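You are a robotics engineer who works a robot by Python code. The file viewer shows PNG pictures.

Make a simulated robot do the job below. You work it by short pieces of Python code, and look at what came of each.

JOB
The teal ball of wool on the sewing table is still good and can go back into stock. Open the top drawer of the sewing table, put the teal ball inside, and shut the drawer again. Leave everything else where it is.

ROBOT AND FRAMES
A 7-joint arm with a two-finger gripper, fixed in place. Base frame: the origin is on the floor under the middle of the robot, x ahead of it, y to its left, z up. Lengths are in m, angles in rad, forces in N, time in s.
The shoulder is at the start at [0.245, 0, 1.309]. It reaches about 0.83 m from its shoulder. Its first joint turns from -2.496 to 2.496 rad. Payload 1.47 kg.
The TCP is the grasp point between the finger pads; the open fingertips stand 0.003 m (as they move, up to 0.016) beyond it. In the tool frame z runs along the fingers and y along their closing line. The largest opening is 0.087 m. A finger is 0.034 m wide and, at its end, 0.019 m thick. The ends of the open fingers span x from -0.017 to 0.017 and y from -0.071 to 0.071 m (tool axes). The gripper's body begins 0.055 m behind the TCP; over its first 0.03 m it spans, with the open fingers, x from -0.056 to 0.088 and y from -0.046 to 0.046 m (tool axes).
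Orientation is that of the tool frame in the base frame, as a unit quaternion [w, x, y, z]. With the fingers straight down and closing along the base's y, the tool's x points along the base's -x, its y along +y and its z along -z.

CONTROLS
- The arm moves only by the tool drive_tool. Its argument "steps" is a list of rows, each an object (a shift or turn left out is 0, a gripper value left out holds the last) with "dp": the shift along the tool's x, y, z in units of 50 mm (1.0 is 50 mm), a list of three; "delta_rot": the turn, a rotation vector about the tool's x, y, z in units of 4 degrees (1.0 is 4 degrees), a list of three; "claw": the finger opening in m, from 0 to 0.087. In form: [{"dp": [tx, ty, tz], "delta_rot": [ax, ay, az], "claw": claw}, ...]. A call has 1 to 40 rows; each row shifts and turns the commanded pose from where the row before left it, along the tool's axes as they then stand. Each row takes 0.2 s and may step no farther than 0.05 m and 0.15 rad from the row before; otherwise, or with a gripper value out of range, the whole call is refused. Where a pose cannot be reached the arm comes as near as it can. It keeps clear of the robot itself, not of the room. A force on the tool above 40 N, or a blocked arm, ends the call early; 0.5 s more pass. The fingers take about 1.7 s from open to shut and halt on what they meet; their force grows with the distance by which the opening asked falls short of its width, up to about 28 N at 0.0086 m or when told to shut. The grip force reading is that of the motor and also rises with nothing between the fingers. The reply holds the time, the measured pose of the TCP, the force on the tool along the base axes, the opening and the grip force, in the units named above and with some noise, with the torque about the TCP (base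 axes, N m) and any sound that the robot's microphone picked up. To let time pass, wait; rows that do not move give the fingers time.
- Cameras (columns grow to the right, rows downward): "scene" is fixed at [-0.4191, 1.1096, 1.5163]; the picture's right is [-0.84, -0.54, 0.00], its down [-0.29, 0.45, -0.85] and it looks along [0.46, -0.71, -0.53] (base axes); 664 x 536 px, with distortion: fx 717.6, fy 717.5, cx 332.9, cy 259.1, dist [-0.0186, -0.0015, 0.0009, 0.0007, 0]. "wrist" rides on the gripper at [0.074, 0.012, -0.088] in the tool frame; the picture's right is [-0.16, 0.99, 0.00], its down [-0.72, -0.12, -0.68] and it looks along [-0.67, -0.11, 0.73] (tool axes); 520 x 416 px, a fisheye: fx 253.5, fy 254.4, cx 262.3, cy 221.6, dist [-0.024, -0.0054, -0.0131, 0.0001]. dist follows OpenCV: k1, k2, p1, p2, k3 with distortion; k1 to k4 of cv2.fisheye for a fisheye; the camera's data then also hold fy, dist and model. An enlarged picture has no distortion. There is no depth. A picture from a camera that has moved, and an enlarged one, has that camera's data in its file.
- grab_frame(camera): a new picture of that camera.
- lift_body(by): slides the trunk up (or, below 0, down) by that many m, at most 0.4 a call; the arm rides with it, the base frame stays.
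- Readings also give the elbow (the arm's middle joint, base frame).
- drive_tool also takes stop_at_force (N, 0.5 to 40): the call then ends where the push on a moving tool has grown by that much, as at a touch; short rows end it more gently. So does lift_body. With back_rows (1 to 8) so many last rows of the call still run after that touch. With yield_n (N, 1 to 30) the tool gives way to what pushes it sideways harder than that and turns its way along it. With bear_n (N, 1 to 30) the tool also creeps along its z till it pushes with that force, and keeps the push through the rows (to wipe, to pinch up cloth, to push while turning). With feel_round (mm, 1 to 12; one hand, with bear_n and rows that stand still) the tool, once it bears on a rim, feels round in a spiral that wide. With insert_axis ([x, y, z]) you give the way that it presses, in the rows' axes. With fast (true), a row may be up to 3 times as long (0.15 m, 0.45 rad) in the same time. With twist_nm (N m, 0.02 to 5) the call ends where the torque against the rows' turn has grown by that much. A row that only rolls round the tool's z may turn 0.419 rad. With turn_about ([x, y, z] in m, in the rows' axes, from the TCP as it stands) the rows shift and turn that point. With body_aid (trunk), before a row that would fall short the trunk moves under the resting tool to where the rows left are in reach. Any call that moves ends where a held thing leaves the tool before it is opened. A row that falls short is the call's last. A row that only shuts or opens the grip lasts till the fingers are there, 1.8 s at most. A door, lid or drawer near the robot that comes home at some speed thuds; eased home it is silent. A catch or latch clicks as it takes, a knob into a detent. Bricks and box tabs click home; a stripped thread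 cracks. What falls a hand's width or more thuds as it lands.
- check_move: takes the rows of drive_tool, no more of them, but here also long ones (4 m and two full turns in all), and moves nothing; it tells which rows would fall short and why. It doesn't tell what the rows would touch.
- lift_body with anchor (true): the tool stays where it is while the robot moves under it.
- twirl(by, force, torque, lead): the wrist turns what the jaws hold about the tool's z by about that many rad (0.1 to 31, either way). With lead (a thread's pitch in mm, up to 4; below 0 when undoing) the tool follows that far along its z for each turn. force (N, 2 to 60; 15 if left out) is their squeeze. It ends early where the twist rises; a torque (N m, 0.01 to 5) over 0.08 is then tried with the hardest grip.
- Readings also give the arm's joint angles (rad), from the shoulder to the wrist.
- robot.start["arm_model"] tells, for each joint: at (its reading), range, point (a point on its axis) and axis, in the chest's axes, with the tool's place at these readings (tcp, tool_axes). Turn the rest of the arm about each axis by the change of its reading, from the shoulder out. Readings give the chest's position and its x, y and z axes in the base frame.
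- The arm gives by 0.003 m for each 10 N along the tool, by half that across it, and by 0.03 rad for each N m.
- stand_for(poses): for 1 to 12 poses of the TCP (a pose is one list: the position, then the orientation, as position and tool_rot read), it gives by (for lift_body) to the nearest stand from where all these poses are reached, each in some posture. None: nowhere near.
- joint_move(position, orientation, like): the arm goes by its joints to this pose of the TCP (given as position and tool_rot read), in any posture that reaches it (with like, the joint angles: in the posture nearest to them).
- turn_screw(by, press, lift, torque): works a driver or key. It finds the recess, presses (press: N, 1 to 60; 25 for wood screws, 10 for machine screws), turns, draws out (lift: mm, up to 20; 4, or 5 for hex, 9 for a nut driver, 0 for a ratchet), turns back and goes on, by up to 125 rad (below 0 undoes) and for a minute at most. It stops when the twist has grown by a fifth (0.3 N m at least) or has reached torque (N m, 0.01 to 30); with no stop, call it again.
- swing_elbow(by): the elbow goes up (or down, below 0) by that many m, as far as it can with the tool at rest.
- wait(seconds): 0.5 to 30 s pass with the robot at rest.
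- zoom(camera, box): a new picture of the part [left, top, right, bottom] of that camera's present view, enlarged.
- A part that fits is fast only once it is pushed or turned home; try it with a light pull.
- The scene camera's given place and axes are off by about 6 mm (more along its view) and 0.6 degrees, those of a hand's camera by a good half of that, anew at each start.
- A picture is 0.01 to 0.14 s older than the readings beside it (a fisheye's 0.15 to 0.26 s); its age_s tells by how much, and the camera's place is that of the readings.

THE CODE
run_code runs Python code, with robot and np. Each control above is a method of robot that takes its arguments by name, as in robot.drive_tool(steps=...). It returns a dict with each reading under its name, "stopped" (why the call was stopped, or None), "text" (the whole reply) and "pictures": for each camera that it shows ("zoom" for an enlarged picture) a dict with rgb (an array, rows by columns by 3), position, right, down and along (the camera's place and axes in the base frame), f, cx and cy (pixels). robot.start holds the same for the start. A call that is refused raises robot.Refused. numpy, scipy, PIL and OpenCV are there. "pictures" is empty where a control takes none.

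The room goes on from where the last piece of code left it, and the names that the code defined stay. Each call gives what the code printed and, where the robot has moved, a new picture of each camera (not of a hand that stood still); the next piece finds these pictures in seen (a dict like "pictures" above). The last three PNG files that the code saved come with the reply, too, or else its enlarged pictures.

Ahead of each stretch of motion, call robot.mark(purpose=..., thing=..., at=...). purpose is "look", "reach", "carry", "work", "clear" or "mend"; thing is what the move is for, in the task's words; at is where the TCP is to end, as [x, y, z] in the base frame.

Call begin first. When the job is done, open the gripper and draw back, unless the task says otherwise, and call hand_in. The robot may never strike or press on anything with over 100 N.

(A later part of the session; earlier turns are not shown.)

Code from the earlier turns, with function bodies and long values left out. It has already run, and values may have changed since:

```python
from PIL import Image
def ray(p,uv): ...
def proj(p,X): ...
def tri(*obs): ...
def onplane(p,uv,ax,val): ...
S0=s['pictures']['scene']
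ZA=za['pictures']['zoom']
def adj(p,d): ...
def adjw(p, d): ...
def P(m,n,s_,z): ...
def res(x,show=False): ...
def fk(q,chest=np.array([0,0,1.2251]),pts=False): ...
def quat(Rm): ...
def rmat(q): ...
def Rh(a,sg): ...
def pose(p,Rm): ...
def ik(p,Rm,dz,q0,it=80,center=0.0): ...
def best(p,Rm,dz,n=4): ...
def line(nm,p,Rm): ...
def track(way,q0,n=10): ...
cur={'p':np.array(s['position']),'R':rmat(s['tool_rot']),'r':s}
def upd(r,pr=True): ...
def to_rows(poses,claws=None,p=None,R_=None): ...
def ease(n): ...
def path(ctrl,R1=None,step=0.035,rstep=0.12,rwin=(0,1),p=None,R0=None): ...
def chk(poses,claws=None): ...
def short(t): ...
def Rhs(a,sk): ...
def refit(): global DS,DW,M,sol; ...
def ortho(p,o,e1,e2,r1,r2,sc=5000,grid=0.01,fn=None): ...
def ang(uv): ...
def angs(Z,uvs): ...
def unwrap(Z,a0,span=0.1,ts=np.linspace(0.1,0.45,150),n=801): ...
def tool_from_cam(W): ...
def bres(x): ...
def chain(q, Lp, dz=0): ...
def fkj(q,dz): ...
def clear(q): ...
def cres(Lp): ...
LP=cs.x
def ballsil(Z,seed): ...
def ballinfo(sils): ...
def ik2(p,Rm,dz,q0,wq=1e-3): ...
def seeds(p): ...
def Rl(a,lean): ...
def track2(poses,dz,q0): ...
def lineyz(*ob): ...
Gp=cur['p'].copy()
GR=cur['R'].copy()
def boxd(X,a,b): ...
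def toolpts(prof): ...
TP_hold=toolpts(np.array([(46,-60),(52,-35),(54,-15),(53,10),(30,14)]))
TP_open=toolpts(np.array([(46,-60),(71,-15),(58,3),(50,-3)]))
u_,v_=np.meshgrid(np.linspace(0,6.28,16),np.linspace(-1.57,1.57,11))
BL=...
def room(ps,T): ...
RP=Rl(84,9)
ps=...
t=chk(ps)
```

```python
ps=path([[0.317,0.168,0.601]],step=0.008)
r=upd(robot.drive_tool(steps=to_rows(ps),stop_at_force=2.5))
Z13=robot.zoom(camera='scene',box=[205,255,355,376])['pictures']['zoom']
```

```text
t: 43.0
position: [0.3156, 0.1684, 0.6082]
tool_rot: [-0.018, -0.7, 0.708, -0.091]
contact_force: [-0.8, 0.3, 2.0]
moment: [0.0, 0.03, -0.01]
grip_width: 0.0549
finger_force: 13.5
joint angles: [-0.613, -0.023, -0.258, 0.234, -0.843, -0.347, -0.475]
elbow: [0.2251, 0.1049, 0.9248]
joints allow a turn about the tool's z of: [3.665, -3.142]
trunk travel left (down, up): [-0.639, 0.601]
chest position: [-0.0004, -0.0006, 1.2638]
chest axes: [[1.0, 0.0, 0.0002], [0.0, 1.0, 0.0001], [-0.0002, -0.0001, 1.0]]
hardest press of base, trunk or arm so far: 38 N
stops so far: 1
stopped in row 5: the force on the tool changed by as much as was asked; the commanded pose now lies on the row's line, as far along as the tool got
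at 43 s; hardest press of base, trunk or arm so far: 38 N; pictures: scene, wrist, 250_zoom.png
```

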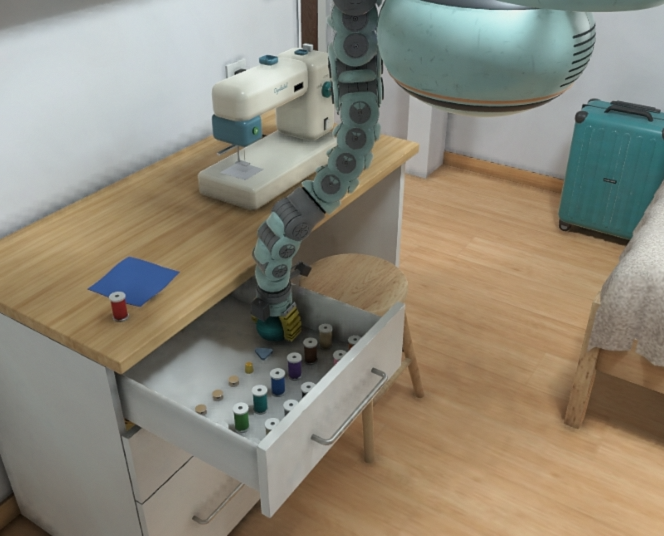

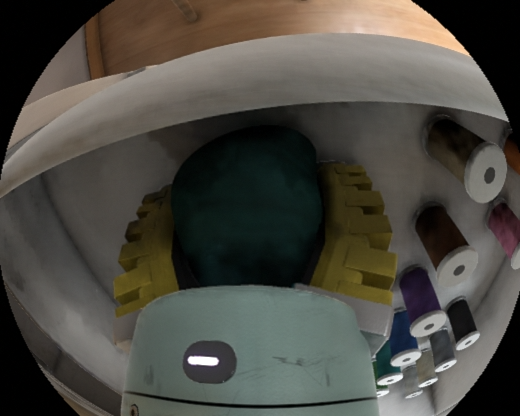

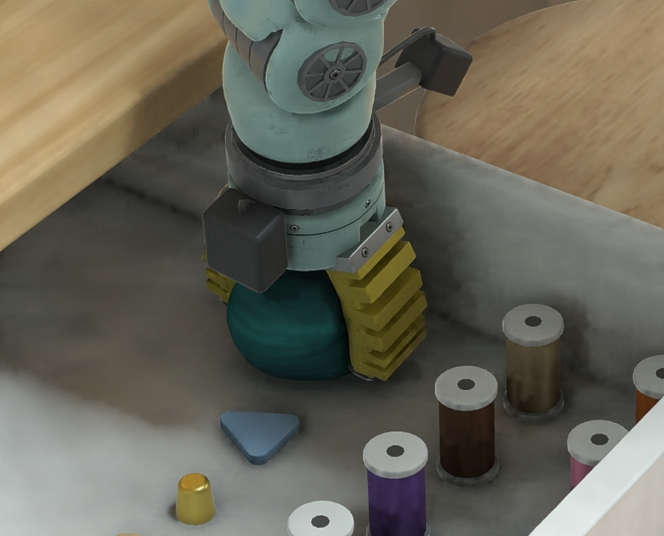

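```python
q=np.array(cur['r']['joint angles']);dz=0.039
ZP=0.608;YP=0.306
for DN in (0.16,0.18,0.20):
    e=np.array([-0.03,YP,ZP+DN])
    ps=path([[0.312,0.171,0.65],[0.272,0.19,0.69],[0.24,0.24,0.77],[0.12,0.30,ZP+DN],e],Rl(88,0),step=0.032,rwin=(0.1,0.7))
    push=[(np.array([x,YP,ZP+DN]),Rl(88-10*(x+0.03)/0.345,0)) for x in np.linspace(0,0.315,10)]
    print(DN,len(ps),short(chk(ps+push)))
    o=track2(ps+push,dz,q);print('  clear',np.array([clear(x[0]).min() for x in o]),'err',max(x[1] for x in o));print('  ',o[len(ps)-1][0],o[-1][0])
    for k in (len(ps)-1,-5,-1):
        pts=np.vstack(chain(o[k][0],LP,dz-DN)[2]);print('   z',pts[:,2],'xmax',pts[:,0].max().round(3))
room(ps[:9],TP_open)
```

```text
0.16 18 every row is in reach
  clear [0.074 0.073 0.073 0.073 0.073 0.073 0.074 0.074 0.075 0.075 0.075 0.076 0.076 0.077 0.077 0.075 0.074 0.073 0.075 0.076 0.076 0.076 0.076 0.076 0.076 0.076
 0.076 0.076] err 0.00011335376105985925
   [-1.78   0.28  -0.326  0.1   -0.451 -0.465  0.821] [-1.117  0.043 -0.382  0.389 -0.952 -0.533 -0.458]
   z [1.189 1.104 1.059 1.019 0.988 0.958 0.933 0.912 0.894 0.881 0.871 0.862 0.833 0.79  0.73 ] xmax 0.245
   z [1.189 1.104 1.057 1.011 0.964 0.922 0.894 0.87  0.853 0.845 0.847 0.85  0.828 0.788 0.729] xmax 0.248
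   z [1.189 1.104 1.057 1.01  0.964 0.921 0.887 0.858 0.838 0.831 0.836 0.842 0.824 0.786 0.728] xmax 0.29
0.18 18 every row is in reach
  clear [0.074 0.073 0.073 0.073 0.073 0.073 0.074 0.075 0.074 0.075 0.075 0.076 0.076 0.076 0.077 0.076 0.075 0.074 0.076 0.076 0.076 0.076 0.076 0.076 0.076 0.076
 0.076 0.076] err 9.815781112979654e-05
   [-1.691  0.261 -0.393  0.126 -0.553 -0.5    0.794] [-1.111  0.041 -0.438  0.407 -1.066 -0.542 -0.523]
   z [1.169 1.084 1.039 0.998 0.965 0.934 0.911 0.891 0.877 0.867 0.863 0.858 0.832 0.79  0.73 ] xmax 0.245
   z [1.169 1.084 1.037 0.99  0.944 0.903 0.879 0.858 0.844 0.839 0.844 0.848 0.828 0.788 0.729] xmax 0.248
   z [1.169 1.084 1.037 0.99  0.944 0.901 0.872 0.847 0.83  0.825 0.833 0.84  0.823 0.786 0.728] xmax 0.29
0.2 18 every row is in reach
  clear [0.074 0.073 0.073 0.073 0.073 0.073 0.074 0.074 0.073 0.073 0.073 0.073 0.076 0.076 0.076 0.076 0.075 0.075 0.076 0.076 0.076 0.076 0.076 0.076 0.076 0.076
 0.076 0.076] err 8.39412390056646e-05
   [-1.649  0.245 -0.439  0.156 -0.633 -0.534  0.754] [-1.143  0.045 -0.468  0.428 -1.136 -0.559 -0.573]
   z [1.149 1.064 1.018 0.977 0.942 0.911 0.888 0.871 0.86  0.854 0.854 0.855 0.831 0.79  0.73 ] xmax 0.245
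   z [1.149 1.064 1.017 0.971 0.924 0.884 0.862 0.844 0.833 0.831 0.838 0.846 0.827 0.788 0.729] xmax 0.247
   z [1.149 1.064 1.017 0.97  0.924 0.882 0.855 0.832 0.819 0.817 0.827 0.838 0.822 0.786 0.728] xmax 0.29
[0.315 0.169 0.615] table 0.023 wall 0.027 spools 0.015
[0.312 0.171 0.633] table 0.022 wall 0.038 spools 0.016
[0.301 0.176 0.658] table 0.016 wall 0.046 spools 0.025
[0.282 0.186 0.681] table 0.018 wall 0.056 spools 0.042
[0.267 0.2   0.705] table 0.030 wall 0.075 spools 0.067
[0.256 0.215 0.73 ] table 0.043 wall 0.100 spools 0.093
[0.242 0.231 0.753] table 0.065 wall 0.126 spools 0.116
[0.221 0.247 0.77 ] table 0.092 wall 0.149 spools 0.135
[0.196 0.261 0.783] table 0.119 wall 0.169 spools 0.148
at 43 s; hardest press of base, trunk or arm so far: 38 N; pictures: scene, wrist
```

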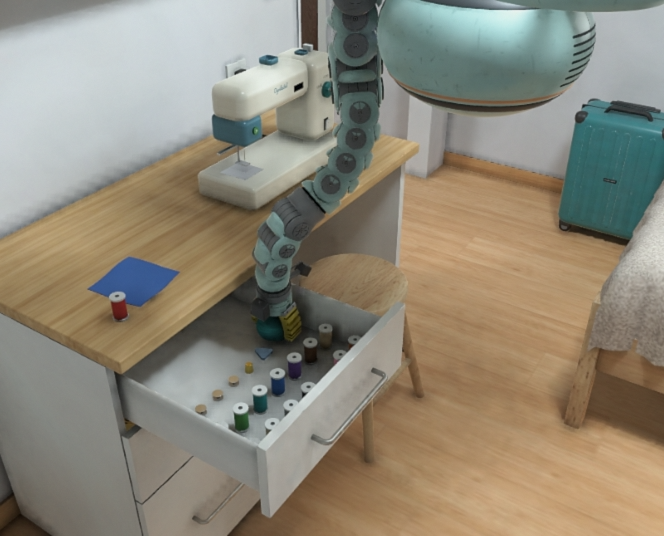

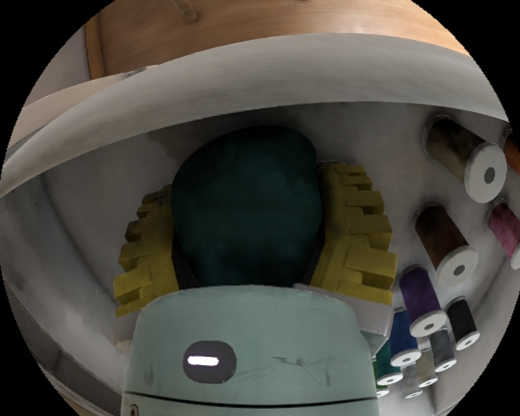

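```python
DN=0.18;e=np.array([-0.03,YP,ZP+DN])
ps=path([[0.312,0.171,0.65],[0.272,0.19,0.69],[0.24,0.24,0.77],[0.12,0.30,ZP+DN],e],Rl(88,0),step=0.032,rwin=(0.1,0.7))
cl=[None]*len(ps);cl[5]=0.0
robot.mark(purpose='clear',thing='teal ball of wool',at=[float(v) for v in e])
r=upd(robot.drive_tool(steps=[{'claw':0.087}]+to_rows(ps,cl)))
print(clear(r['joint angles']))
Z14=robot.zoom(camera='scene',box=[170,270,390,448])['pictures']['zoom']
W14=robot.grab_frame(camera='wrist')['pictures']['wrist']
```

```text
t: 48.0
position: [-0.0301, 0.3057, 0.7879]
tool_rot: [-0.012, 0.708, -0.706, 0.014]
contact_force: [0.5, -0.7, -0.7]
moment: [0.03, 0.0, 0.01]
grip_width: 0.0001
finger_force: 18.6
joint angles: [-1.609, 0.288, -0.429, 0.075, -0.543, -0.473, 0.864]
elbow: [0.0769, 0.2066, 1.0591]
joints allow a turn about the tool's z of: [2.269, -4.014]
trunk travel left (down, up): [-0.639, 0.601]
chest position: [-0.0005, -0.0007, 1.2641]
chest axes: [[1.0, 0.0, 0.0], [0.0, 1.0, 0.0], [0.0, 0.0, 1.0]]
hardest press of base, trunk or arm so far: 38 N
stops so far: 1
[0.083 0.075 0.08  0.095 0.1   0.093 0.094]
at 48 s; hardest press of base, trunk or arm so far: 38 N; pictures: scene, wrist, 257_zoom.png
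```

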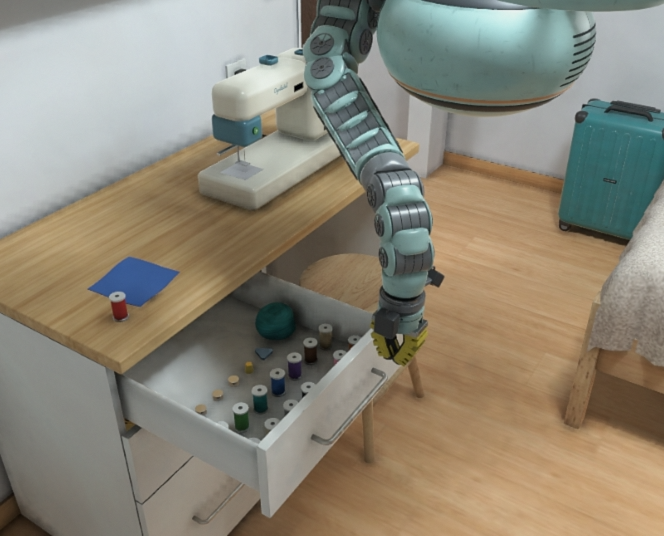

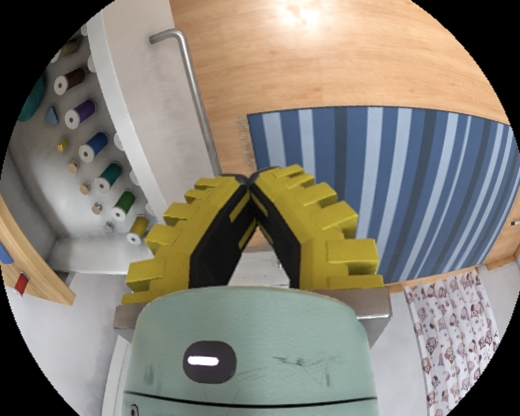

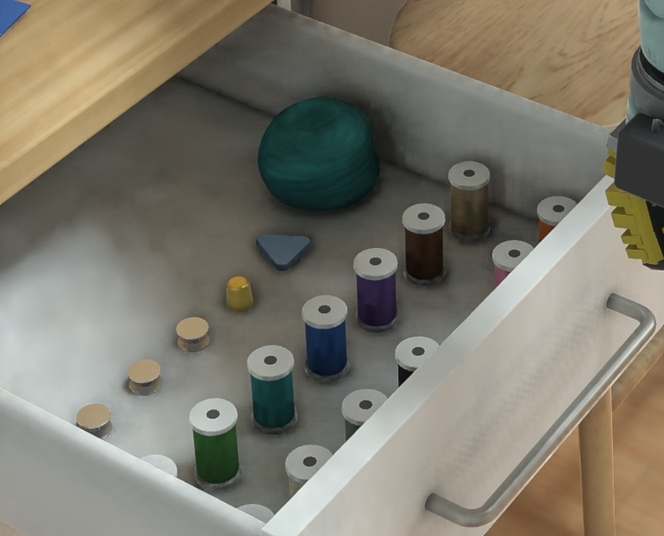

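```python
robot.mark(purpose='reach',thing='top drawer handle',at=[-0.03,0.306,0.604])
r=upd(robot.lift_body(by=-0.184))
Z15=robot.zoom(camera='scene',box=[290,340,440,461])['pictures']['zoom']
CP=np.array([0,-0.040,-0.021]);c0=cur['p']+cur['R']@CP;print(c0)
def pushpose(x):
    R_=Rl(88-11*np.clip((x-c0[0])/0.16,0,1),0);f=np.clip((x-c0[0])/0.015,0,1)
    return np.array([x,c0[1]-0.001*(x-c0[0])/0.33,c0[2]*(1-f)+0.626*f])-R_@CP,R_
st=np.array([4,6,7,7,8,11,14]+[17]*14+[14,10,6,4],float);xs=c0[0]+np.cumsum(st)/st.sum()*(0.336-c0[0])
ps=[pushpose(x) for x in xs];print(chk(ps+[pushpose(0.36)]))
o=track2(ps,-0.145,r['joint angles']);print(np.array([clear(x[0]).min() for x in o]))
TP_shut=toolpts(np.array([(46,-60),(43,-36),(39,-17),(22,15),(5,14)]));room([pushpose(0.355)],TP_shut)
```

```text
t: 50.8
position: [-0.0309, 0.3055, 0.6048]
tool_rot: [-0.013, 0.708, -0.706, 0.014]
contact_force: [-0.3, 0.5, -0.7]
moment: [-0.03, 0.02, -0.02]
grip_width: 0.0001
finger_force: 19.0
joint angles: [-1.616, 0.286, -0.424, 0.079, -0.543, -0.475, 0.859]
elbow: [0.0746, 0.2047, 0.8733]
trunk travel left (down, up): [-0.455, 0.785]
chest position: [0.0012, 0.0005, 1.0816]
chest axes: [[1.0, 0.0, 0.0001], [0.0, 1.0, 0.0001], [-0.0001, -0.0001, 1.0]]
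hardest press of base, trunk or arm so far: 38 N
stops so far: 1
[0.008 0.306 0.627]
every row is in reach
[0.076 0.076 0.077 0.077 0.078 0.078 0.079 0.079 0.078 0.077 0.077 0.076 0.076 0.076 0.076 0.075 0.075 0.075 0.075 0.075 0.075 0.075 0.075 0.075 0.075]
[0.321 0.305 0.597] table 0.032 wall 0.083 spools 0.039
at 51 s; hardest press of base, trunk or arm so far: 38 N; pictures: scene, wrist, 261_zoom.png
```

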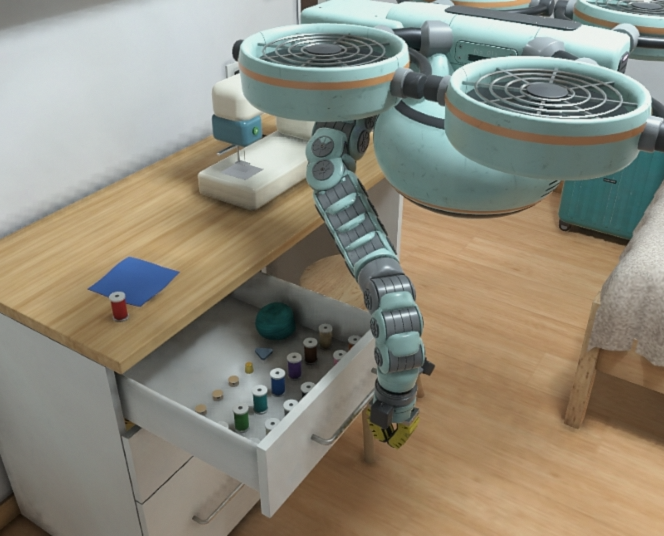

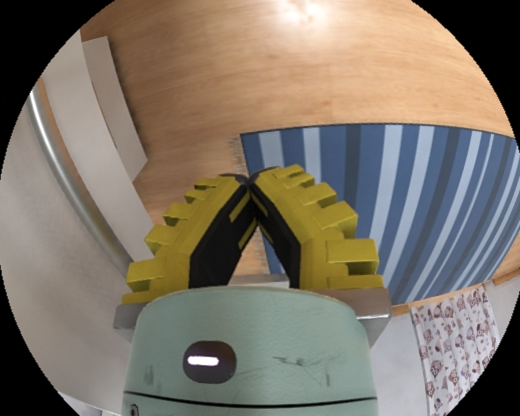

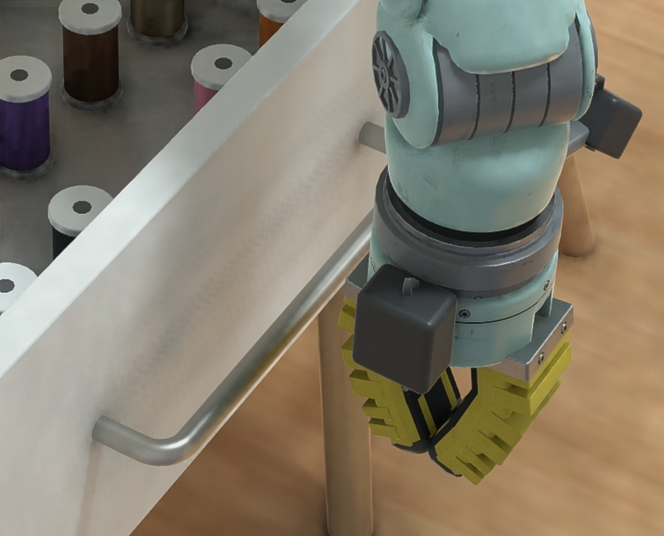

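```python
robot.mark(purpose='work',thing='top drawer',at=[float(v) for v in pushpose(0.353)[0]])
r=upd(robot.drive_tool(steps=to_rows(ps)));print(clear(r['joint angles']))
if not r['stopped']:
    pc=cur['p'].copy()
    r=upd(robot.drive_tool(steps=to_rows([(pc+[d,0,0],cur['R']) for d in (0.004,0.008,0.011,0.014,0.0165,0.019,0.021,0.023,0.025,0.027)]),stop_at_force=8))
Z16=robot.zoom(camera='scene',box=[90,340,310,536])['pictures']['zoom']
```

```text
t: 56.2
position: [0.3012, 0.3041, 0.5955]
tool_rot: [-0.079, 0.704, -0.701, 0.081]
contact_force: [-2.5, 1.9, -0.1]
moment: [-0.07, -0.08, 0.08]
grip_width: 0.0001
finger_force: 17.5
joint angles: [-1.218, 0.042, -0.377, 0.41, -0.972, -0.553, -0.431]
elbow: [0.1826, 0.1577, 0.8109]
joints allow a turn about the tool's z of: [3.491, -3.491]
trunk travel left (down, up): [-0.455, 0.785]
chest position: [-0.0004, 0.0003, 1.0801]
chest axes: [[1.0, 0.0, -0.0006], [0.0, 1.0, 0.0007], [0.0006, -0.0007, 1.0]]
hardest press of base, trunk or arm so far: 38 N
stops so far: 1
[0.083 0.076 0.083 0.102 0.115 0.119 0.135]
t: 58.8
position: [0.32, 0.3036, 0.5934]
tool_rot: [-0.078, 0.704, -0.702, 0.08]
contact_force: [-4.2, -0.5, -0.8]
moment: [-0.01, -0.13, 0.04]
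grip_width: 0.0001
finger_force: 16.7
joint angles: [-1.171, 0.045, -0.358, 0.41, -0.929, -0.553, -0.48]
elbow: [0.1984, 0.16, 0.8056]
joints allow a turn about the tool's z of: [3.491, -3.316]
trunk travel left (down, up): [-0.456, 0.784]
chest position: [-0.0018, -0.0004, 1.0803]
chest axes: [[1.0, 0.0, -0.0011], [0.0, 1.0, -0.0001], [0.0011, 0.0001, 1.0]]
heard: click
hardest press of base, trunk or arm so far: 38 N
stops so far: 1
stopped in row 10: the force on the tool changed by as much as was asked; the commanded pose now lies on the row's line, as far along as the tool got
at 59 s; hardest press of base, trunk or arm so far: 38 N; pictures: scene, wrist, 266_zoom.png
```

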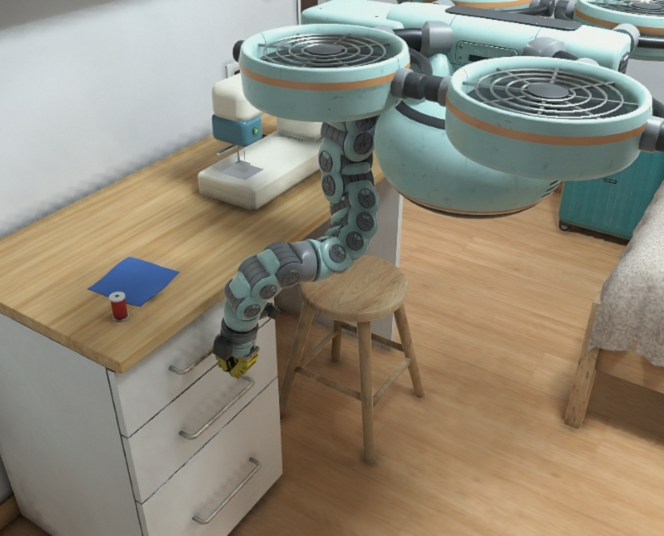

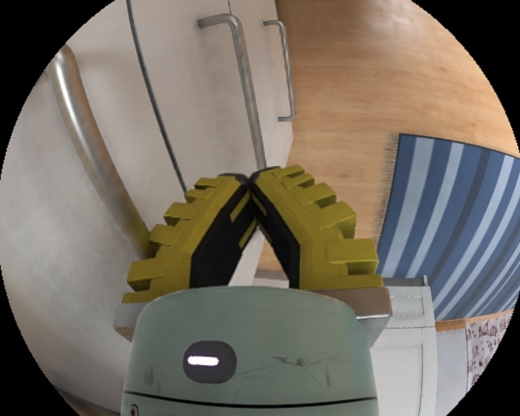

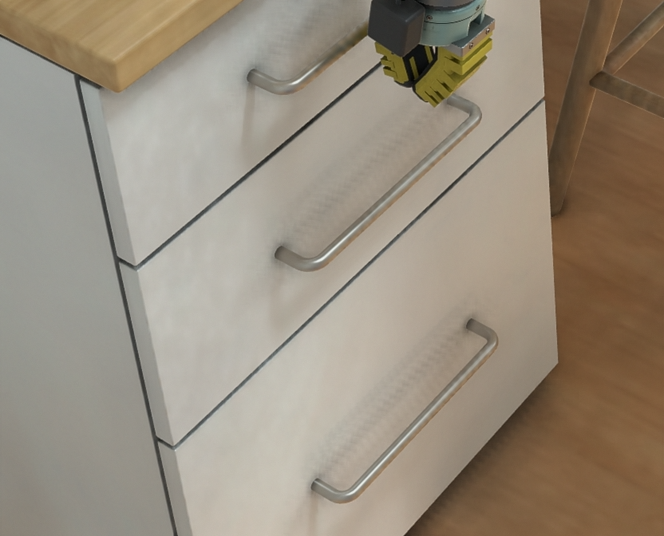

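```python
pc=cur['p'].copy();e=pc+[-0.14,0.03,0.03]
ps=path([pc+[-0.06,0,0],e],Rl(84,0),step=0.025,rwin=(0.25,1));cl=[None]*len(ps);cl[2]=0.087
t=chk(ps);print(t,[round(clear(x[0]).min(),3) for x in track2(ps,-0.145,cur['r']['joint angles'])])
if t.startswith('every'):
    robot.mark(purpose='clear',thing='top drawer',at=[float(v) for v in e])
    r=upd(robot.drive_tool(steps=to_rows(ps,cl)))
Z17=robot.zoom(camera='scene',box=[155,295,265,385])['pictures']['zoom']
Sn=robot.grab_frame(camera='scene')['pictures']['scene']
Image.fromarray(np.hstack([ZA['rgb'],Z17['rgb']])).save('cmp.png')
Image.fromarray(np.hstack([S0['rgb'][120:480,60:460],Sn['rgb'][120:480,60:460]])).save('cmp2.png')
```

```text
every row is in reach [np.float64(0.076), np.float64(0.076), np.float64(0.076), np.float64(0.076), np.float64(0.076), np.float64(0.076), np.float64(0.076), np.float64(0.076), np.float64(0.076)]
t: 61.1
position: [0.1833, 0.334, 0.6251]
tool_rot: [0.038, -0.705, 0.707, -0.036]
contact_force: [0.7, -0.1, 0.5]
moment: [0.01, 0.03, 0.01]
grip_width: 0.0871
finger_force: 0.1
joint angles: [-1.342, 0.089, -0.483, 0.361, -1.051, -0.583, -0.14]
elbow: [0.1384, 0.173, 0.8465]
joints allow a turn about the tool's z of: [3.142, -3.142]
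trunk travel left (down, up): [-0.456, 0.784]
chest position: [0.0004, 0.0008, 1.0798]
chest axes: [[1.0, 0.0, 0.0], [0.0, 1.0, 0.0], [0.0, 0.0, 1.0]]
hardest press of base, trunk or arm so far: 38 N
stops so far: 1
at 61 s; hardest press of base, trunk or arm so far: 38 N; pictures: scene, wrist, cmp.png, cmp2.png
```

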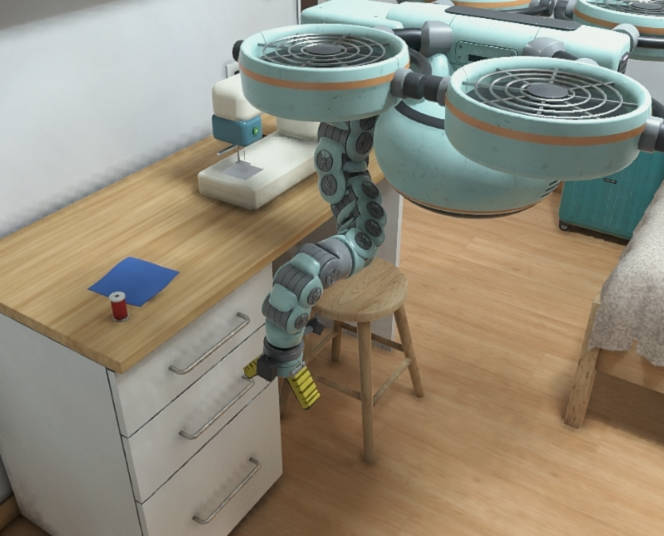

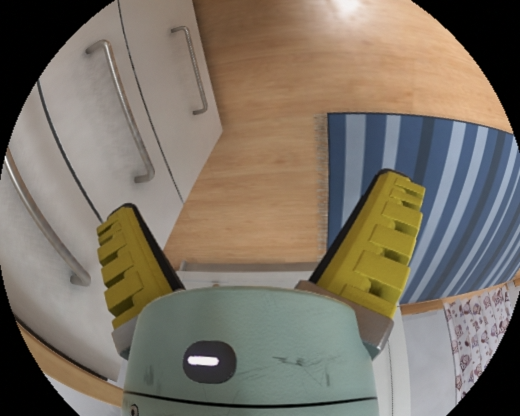

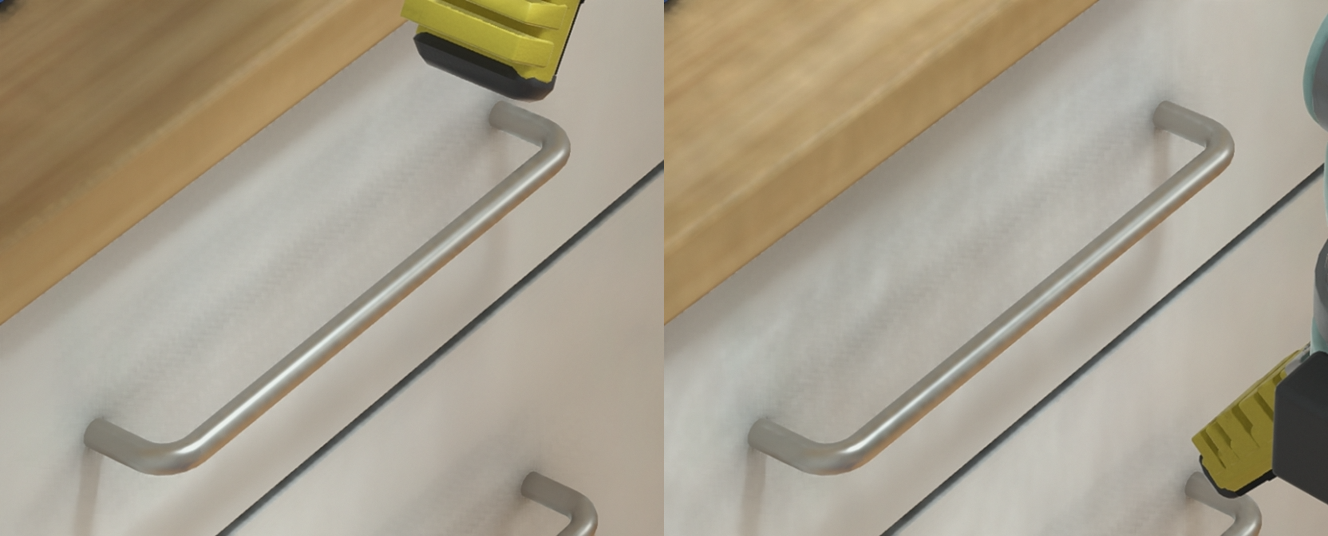

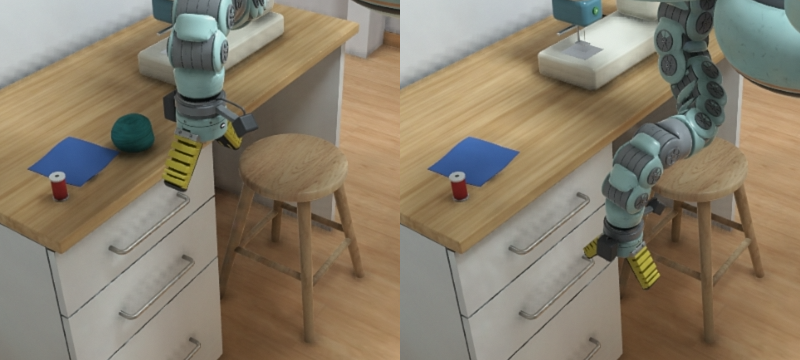

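Request:
hand_in()

```text
Handed in.
```

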